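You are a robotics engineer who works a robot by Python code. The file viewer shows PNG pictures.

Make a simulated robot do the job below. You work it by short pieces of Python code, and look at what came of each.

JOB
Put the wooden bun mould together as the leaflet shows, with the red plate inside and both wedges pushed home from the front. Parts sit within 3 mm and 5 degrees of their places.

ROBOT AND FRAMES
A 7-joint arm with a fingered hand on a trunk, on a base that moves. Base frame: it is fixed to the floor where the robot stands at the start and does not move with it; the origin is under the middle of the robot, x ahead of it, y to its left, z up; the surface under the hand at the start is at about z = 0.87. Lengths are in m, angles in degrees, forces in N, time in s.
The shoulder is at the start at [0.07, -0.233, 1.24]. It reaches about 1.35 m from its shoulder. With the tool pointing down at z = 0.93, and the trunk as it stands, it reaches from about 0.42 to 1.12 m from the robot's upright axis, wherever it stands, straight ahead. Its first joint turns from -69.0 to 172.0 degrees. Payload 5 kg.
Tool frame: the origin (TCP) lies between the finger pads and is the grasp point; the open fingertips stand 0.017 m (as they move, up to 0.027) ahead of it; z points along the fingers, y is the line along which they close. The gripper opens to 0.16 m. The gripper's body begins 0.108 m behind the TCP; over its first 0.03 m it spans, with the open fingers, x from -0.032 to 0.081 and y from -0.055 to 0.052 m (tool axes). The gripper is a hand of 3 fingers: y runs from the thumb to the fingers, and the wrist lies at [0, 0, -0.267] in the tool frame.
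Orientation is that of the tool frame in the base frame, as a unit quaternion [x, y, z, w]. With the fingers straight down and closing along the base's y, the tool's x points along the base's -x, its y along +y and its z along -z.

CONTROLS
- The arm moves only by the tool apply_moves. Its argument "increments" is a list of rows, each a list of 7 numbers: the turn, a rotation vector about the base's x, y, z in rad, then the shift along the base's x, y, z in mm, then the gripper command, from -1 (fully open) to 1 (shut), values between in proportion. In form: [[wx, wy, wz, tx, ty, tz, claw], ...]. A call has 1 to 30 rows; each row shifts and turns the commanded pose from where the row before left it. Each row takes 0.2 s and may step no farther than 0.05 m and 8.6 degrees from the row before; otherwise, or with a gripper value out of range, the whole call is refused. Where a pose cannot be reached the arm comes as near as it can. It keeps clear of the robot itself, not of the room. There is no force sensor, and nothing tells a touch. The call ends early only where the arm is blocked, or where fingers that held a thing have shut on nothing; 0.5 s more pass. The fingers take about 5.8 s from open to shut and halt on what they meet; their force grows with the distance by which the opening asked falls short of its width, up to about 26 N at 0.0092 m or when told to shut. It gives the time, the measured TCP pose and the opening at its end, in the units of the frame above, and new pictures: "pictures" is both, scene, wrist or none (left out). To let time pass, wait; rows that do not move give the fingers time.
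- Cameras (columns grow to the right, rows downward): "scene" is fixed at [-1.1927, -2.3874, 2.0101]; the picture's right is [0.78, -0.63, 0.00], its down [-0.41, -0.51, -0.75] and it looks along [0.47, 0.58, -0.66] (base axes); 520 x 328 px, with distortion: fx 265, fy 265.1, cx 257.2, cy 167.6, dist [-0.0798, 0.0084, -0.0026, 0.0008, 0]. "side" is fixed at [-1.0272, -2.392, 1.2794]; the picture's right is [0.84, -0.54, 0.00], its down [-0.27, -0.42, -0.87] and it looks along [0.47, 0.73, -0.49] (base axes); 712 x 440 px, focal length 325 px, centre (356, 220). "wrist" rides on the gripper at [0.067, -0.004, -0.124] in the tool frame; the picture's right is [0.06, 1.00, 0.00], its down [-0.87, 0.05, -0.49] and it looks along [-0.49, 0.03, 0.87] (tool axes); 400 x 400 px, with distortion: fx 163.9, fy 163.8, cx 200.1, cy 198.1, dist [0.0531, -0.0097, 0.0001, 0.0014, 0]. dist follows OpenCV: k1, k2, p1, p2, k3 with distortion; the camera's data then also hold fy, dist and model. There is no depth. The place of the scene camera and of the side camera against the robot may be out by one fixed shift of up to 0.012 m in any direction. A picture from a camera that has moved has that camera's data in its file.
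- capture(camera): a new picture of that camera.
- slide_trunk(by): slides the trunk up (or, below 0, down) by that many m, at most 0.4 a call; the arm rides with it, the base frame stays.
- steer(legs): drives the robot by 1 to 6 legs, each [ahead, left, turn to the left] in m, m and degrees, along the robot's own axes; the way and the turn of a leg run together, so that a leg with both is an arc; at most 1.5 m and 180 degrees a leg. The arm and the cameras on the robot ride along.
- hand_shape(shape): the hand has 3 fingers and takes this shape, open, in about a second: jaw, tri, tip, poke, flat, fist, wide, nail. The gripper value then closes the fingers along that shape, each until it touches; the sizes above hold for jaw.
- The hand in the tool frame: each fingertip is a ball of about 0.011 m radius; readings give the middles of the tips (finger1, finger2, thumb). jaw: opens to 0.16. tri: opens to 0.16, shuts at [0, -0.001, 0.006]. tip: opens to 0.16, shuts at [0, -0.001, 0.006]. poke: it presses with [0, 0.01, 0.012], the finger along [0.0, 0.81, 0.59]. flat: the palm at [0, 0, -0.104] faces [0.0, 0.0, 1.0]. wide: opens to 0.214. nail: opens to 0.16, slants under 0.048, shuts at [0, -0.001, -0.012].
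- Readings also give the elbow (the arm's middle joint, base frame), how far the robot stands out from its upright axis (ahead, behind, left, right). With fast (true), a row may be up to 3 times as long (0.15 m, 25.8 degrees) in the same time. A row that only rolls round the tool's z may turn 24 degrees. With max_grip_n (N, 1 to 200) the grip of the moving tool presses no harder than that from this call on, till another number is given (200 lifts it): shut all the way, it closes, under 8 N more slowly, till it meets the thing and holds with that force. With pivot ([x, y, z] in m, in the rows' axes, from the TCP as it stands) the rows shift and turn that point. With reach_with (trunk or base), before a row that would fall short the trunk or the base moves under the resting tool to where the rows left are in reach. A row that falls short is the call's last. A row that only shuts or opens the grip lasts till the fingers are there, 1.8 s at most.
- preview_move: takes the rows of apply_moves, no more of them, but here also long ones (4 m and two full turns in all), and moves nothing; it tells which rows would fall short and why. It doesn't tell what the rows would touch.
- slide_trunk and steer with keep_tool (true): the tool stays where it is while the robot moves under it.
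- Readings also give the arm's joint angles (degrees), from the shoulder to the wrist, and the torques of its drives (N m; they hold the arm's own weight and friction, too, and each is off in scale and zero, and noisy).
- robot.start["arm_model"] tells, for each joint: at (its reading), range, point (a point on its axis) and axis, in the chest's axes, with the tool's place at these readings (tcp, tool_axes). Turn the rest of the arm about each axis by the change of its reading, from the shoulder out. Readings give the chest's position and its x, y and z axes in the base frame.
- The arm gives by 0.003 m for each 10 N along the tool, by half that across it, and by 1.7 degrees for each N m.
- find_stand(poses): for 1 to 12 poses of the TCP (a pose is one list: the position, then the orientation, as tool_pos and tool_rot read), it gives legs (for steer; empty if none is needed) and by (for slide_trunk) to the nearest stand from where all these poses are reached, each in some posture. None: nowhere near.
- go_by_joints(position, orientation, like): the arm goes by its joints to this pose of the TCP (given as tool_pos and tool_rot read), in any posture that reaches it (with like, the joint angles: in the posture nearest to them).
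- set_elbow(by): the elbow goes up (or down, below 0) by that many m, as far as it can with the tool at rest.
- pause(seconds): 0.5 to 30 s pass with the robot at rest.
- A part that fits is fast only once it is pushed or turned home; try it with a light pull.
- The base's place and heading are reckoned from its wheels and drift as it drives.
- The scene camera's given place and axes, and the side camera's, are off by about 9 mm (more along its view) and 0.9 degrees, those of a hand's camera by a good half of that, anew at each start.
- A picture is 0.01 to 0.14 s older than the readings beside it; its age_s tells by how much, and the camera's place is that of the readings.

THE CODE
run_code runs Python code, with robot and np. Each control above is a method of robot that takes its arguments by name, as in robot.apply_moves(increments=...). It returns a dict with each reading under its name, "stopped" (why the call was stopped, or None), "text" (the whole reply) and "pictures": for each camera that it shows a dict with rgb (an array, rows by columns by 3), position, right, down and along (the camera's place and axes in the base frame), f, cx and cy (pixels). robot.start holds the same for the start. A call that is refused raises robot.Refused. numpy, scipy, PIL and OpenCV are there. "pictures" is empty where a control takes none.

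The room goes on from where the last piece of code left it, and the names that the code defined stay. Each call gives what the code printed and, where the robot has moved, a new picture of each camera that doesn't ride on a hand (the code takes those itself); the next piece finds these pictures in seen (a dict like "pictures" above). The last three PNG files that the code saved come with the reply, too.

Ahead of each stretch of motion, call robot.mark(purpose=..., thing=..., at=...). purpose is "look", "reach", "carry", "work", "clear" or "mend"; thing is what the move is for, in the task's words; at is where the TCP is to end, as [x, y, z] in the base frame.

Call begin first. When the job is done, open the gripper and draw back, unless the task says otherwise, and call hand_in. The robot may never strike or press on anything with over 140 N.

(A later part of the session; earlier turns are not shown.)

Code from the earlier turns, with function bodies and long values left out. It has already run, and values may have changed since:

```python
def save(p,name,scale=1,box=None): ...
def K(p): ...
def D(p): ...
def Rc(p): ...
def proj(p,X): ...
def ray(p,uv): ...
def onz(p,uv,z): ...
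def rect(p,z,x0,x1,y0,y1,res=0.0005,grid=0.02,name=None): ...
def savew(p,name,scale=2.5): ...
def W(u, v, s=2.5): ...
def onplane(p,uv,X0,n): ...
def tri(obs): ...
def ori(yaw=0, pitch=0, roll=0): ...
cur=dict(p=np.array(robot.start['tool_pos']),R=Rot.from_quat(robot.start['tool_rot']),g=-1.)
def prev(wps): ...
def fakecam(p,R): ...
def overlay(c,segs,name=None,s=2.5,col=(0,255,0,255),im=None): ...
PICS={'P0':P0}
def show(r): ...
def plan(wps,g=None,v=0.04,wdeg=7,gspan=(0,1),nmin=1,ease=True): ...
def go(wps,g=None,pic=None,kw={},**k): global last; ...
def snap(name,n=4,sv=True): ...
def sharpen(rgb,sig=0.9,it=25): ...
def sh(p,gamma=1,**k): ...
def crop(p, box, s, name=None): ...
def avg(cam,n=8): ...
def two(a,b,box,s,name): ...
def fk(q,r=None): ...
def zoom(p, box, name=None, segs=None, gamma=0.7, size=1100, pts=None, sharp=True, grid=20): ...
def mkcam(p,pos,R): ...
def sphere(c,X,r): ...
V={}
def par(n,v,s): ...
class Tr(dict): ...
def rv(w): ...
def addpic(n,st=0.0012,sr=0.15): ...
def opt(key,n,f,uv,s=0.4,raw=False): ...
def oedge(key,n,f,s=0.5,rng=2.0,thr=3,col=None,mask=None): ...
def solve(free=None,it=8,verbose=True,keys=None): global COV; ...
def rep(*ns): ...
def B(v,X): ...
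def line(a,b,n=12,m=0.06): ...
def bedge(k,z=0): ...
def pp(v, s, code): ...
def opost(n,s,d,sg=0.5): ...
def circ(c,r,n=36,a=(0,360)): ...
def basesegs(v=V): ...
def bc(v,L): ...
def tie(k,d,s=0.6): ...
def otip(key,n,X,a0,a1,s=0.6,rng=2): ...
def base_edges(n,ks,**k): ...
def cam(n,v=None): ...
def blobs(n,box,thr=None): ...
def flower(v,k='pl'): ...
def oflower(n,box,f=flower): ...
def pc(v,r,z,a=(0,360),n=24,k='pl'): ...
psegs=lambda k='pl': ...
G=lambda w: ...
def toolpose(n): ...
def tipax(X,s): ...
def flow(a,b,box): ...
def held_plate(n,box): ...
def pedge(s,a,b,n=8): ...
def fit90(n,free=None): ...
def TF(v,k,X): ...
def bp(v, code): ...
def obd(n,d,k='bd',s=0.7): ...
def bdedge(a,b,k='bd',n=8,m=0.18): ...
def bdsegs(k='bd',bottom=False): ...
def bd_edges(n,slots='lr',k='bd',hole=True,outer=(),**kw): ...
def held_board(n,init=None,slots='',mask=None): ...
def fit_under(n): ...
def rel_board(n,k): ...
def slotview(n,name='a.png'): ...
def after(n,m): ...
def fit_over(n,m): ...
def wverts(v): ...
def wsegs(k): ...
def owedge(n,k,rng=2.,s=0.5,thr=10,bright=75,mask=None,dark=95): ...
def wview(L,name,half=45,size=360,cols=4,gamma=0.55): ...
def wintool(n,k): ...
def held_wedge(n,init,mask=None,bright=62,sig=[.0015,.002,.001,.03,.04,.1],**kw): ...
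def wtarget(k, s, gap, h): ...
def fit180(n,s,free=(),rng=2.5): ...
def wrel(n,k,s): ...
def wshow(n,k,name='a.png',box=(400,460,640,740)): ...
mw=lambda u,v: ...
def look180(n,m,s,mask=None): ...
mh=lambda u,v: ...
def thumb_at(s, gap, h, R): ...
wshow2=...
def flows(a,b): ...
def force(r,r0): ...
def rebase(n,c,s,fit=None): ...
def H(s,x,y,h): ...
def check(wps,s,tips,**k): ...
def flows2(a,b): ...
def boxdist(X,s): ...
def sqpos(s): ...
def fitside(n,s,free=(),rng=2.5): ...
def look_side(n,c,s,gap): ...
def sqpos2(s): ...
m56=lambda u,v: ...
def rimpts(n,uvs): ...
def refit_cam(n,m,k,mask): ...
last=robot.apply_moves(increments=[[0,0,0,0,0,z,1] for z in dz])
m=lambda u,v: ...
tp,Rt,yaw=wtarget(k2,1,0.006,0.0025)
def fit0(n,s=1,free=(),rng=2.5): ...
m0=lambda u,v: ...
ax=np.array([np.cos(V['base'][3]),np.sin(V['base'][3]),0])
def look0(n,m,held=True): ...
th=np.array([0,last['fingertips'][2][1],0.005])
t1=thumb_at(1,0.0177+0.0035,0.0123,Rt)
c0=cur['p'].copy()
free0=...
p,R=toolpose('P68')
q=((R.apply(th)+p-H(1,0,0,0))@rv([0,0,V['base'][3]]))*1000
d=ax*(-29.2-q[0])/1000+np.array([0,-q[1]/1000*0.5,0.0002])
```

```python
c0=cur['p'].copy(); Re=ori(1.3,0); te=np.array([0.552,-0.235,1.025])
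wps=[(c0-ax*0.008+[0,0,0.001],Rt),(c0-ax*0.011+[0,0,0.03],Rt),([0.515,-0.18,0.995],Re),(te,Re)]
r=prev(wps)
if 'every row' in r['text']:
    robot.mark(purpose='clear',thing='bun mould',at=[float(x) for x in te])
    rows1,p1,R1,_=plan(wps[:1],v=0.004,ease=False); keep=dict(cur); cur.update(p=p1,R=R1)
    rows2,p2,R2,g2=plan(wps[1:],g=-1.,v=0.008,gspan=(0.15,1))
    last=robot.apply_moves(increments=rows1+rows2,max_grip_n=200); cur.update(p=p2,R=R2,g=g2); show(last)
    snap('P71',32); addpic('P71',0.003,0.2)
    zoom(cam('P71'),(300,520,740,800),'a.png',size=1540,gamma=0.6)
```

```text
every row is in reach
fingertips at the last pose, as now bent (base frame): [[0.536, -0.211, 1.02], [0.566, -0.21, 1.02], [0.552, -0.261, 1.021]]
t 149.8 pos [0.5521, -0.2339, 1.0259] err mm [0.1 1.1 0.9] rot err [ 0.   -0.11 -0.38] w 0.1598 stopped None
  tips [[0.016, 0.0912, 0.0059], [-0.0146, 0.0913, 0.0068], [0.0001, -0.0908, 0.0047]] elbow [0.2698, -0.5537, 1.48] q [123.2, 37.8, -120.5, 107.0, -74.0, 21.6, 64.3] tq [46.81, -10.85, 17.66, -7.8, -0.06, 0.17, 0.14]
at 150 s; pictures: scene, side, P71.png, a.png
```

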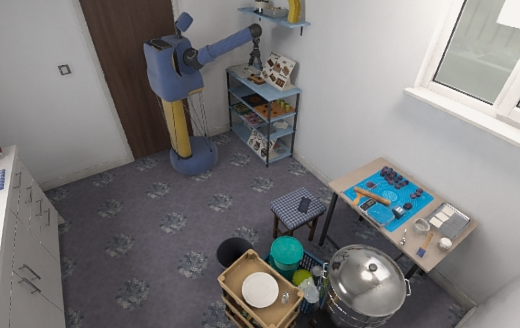

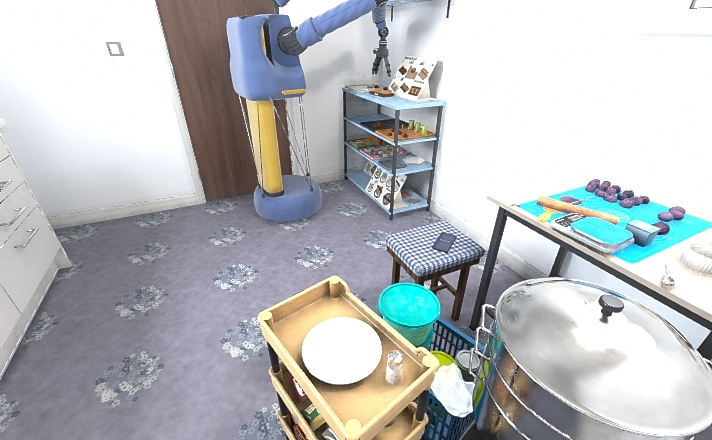

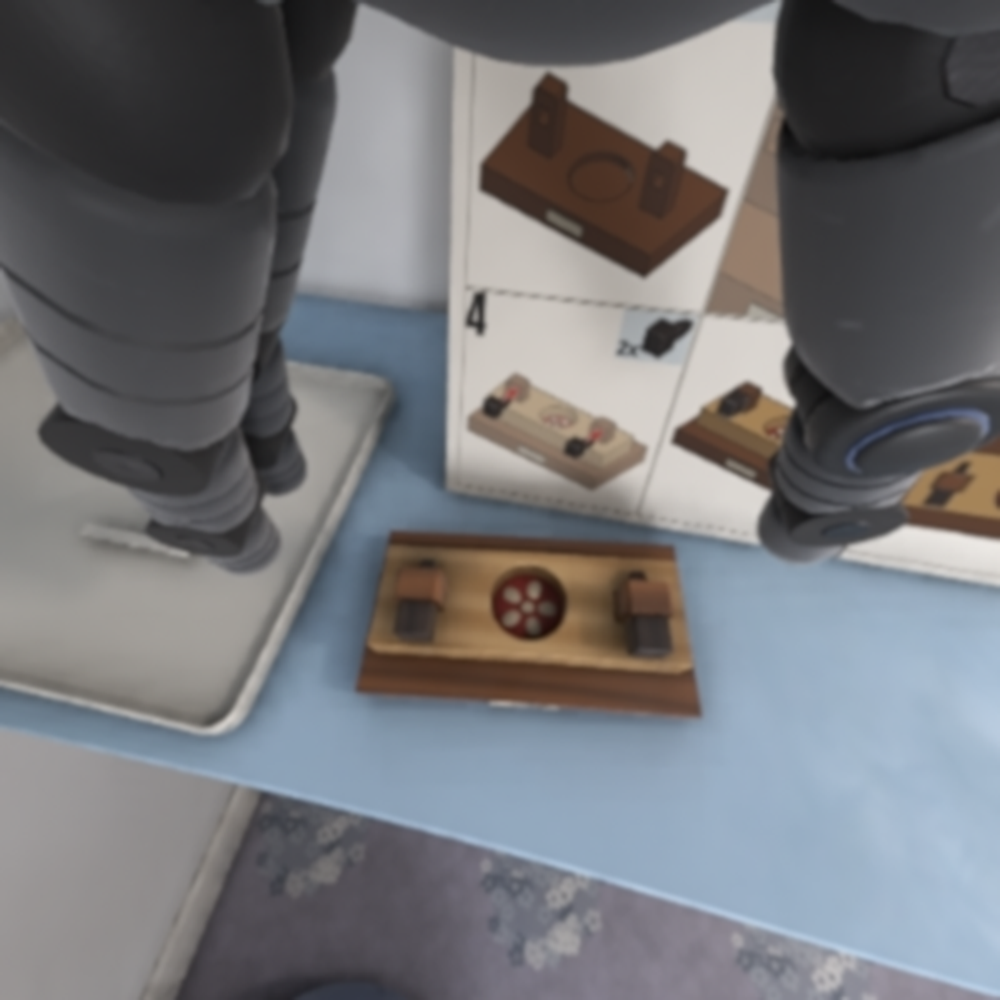

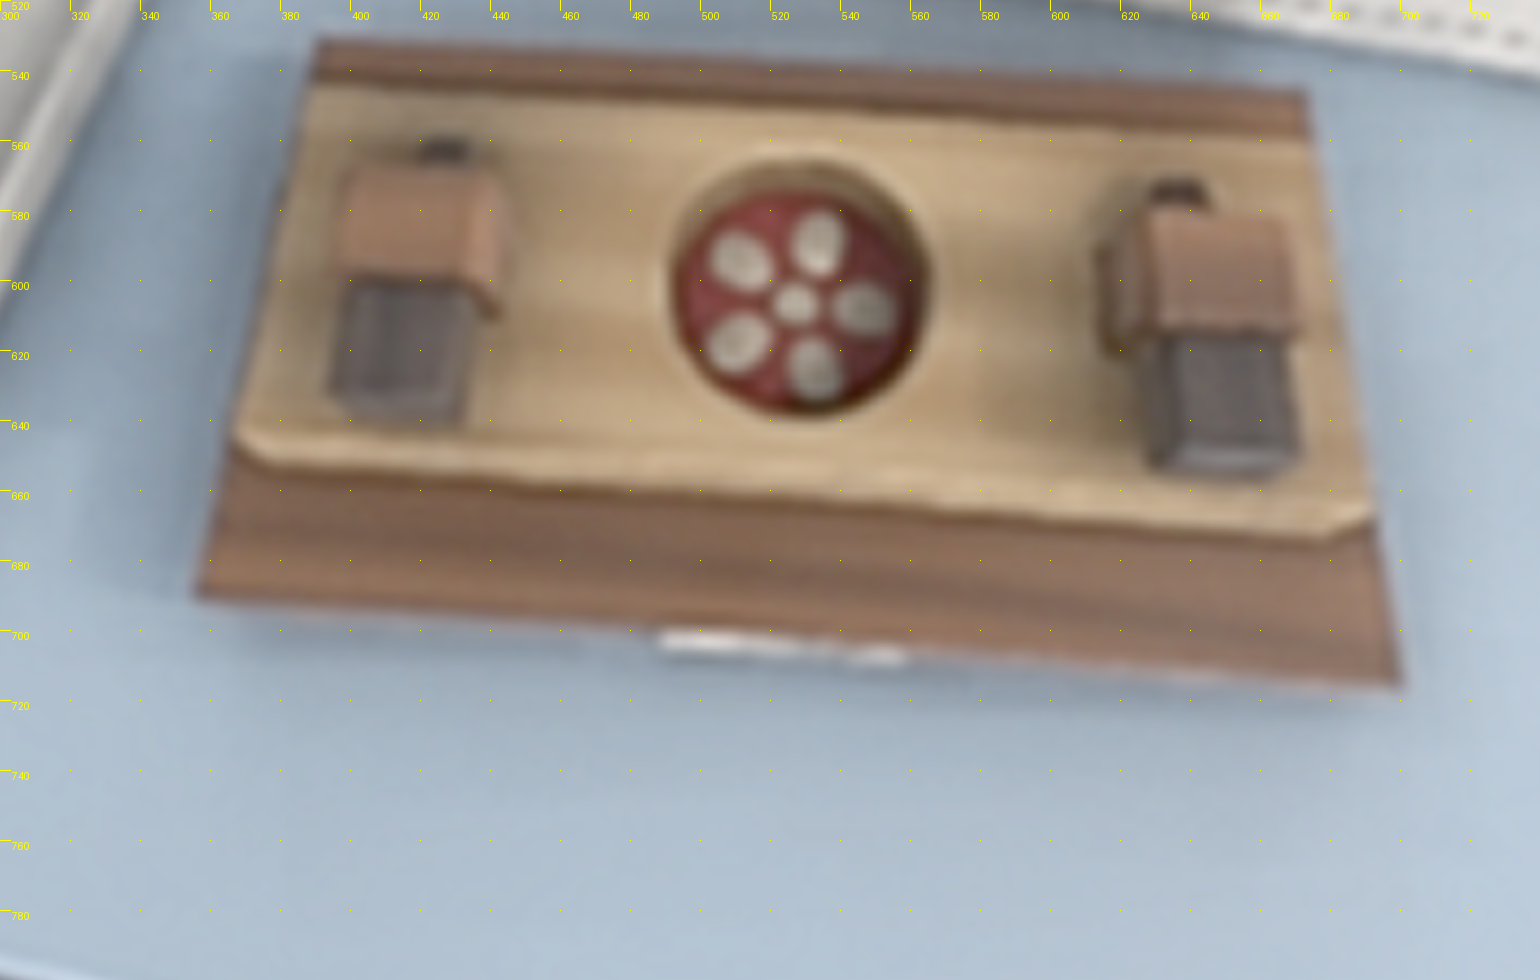

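```python
from PIL import Image
import numpy as np
r = robot.capture(camera="wrist")
im = Image.fromarray(r["pictures"]["wrist"]["rgb"]).resize((1200,1200), Image.LANCZOS)
im.save("final_wrist.png")
r2 = robot.capture(camera="side")
im2 = Image.fromarray(r2["pictures"]["side"]["rgb"]).resize((1424,880), Image.LANCZOS)
im2.save("final_side.png")
print(r["text"])
```

```text
taken
at 150 s; pictures: final_wrist.png, final_side.png
```

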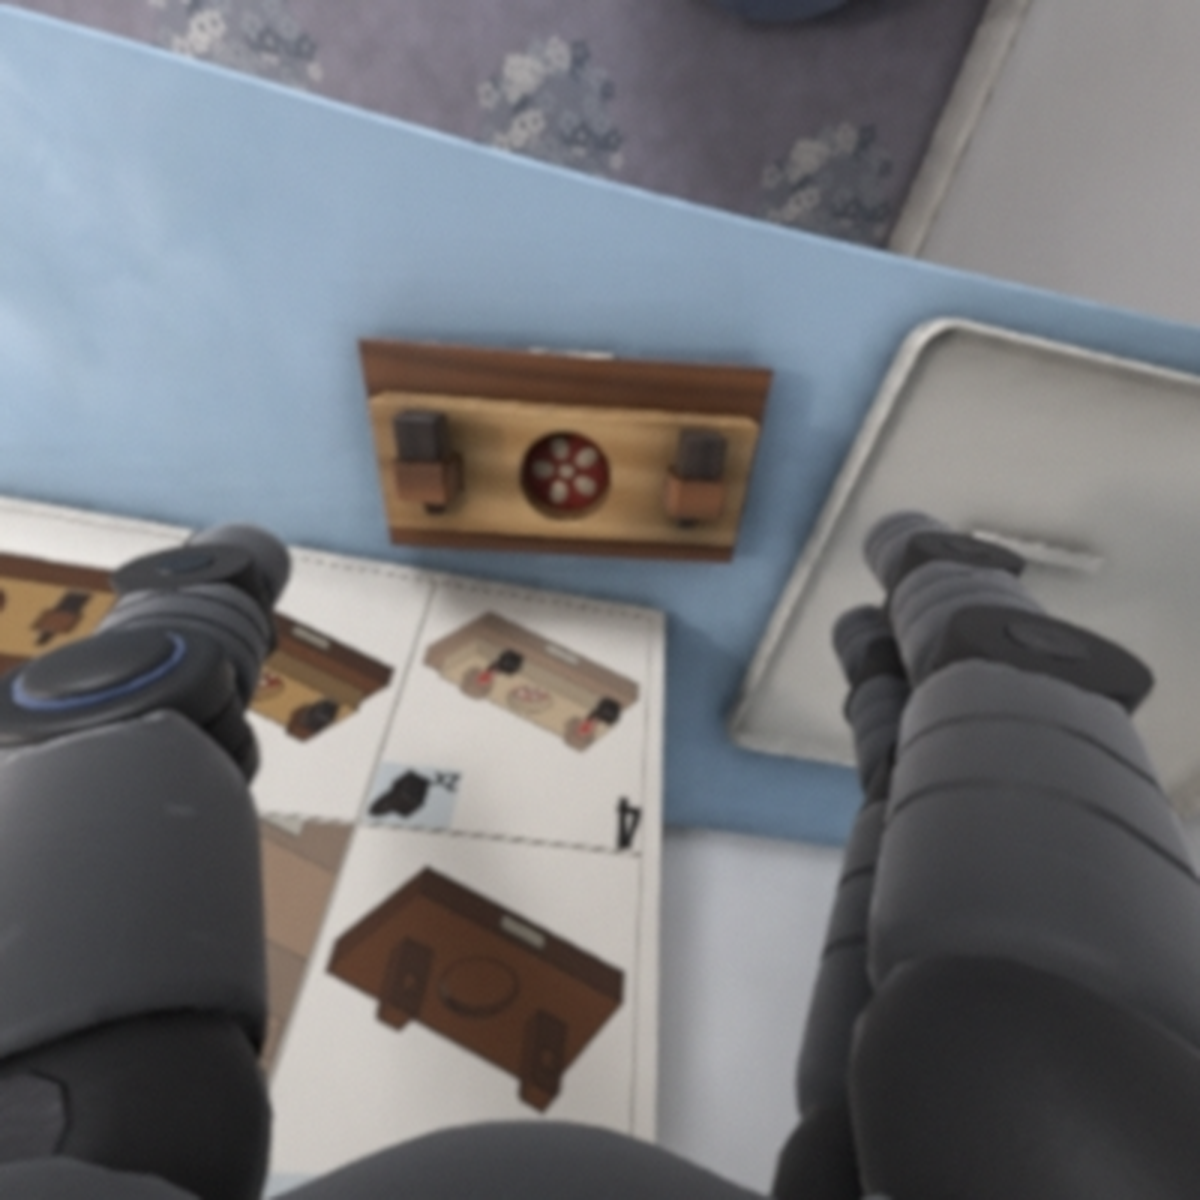

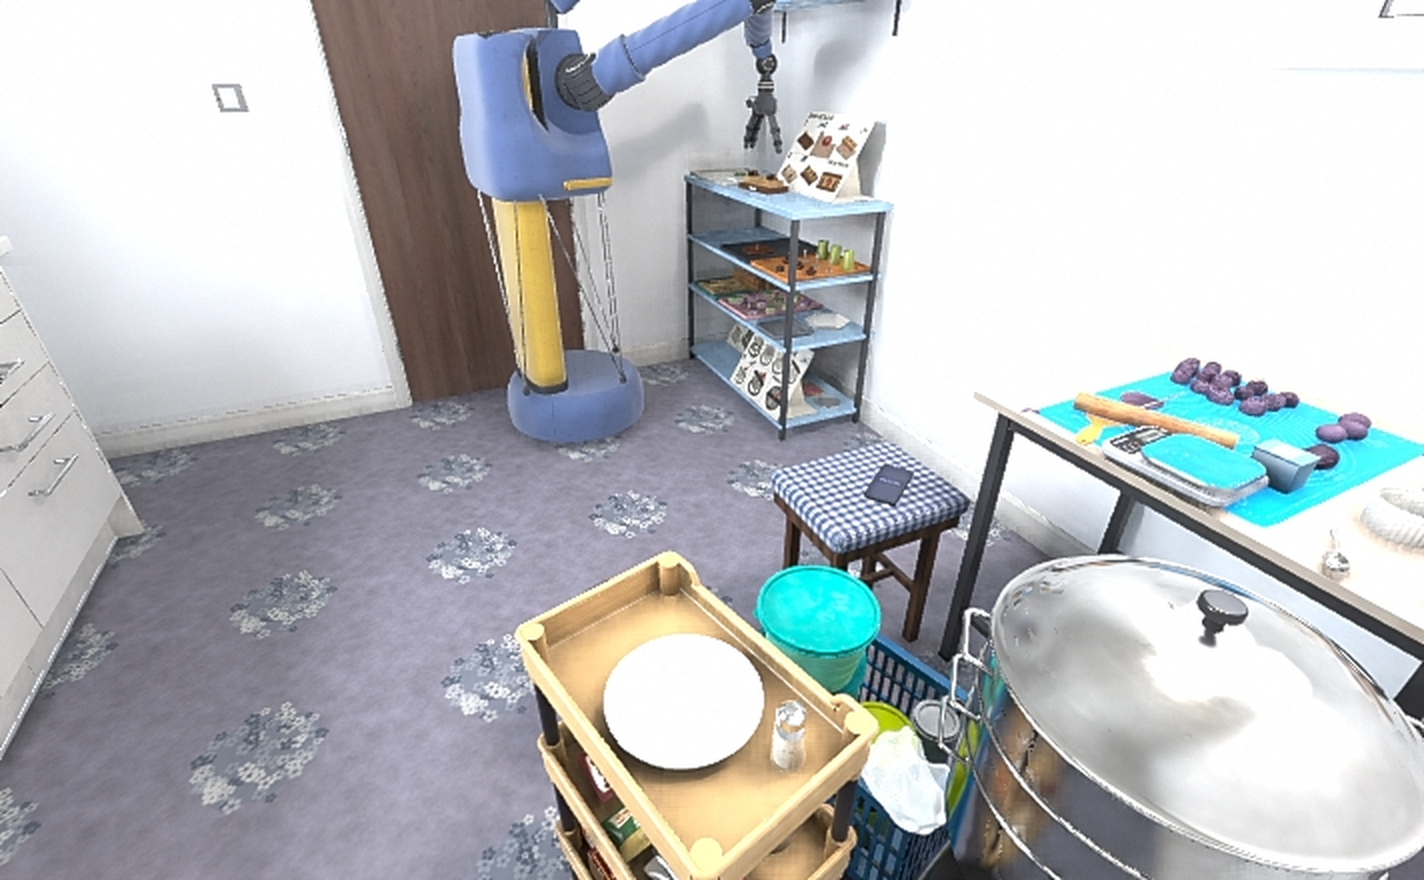

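Request:
hand_in()

```text
Handed in.
```

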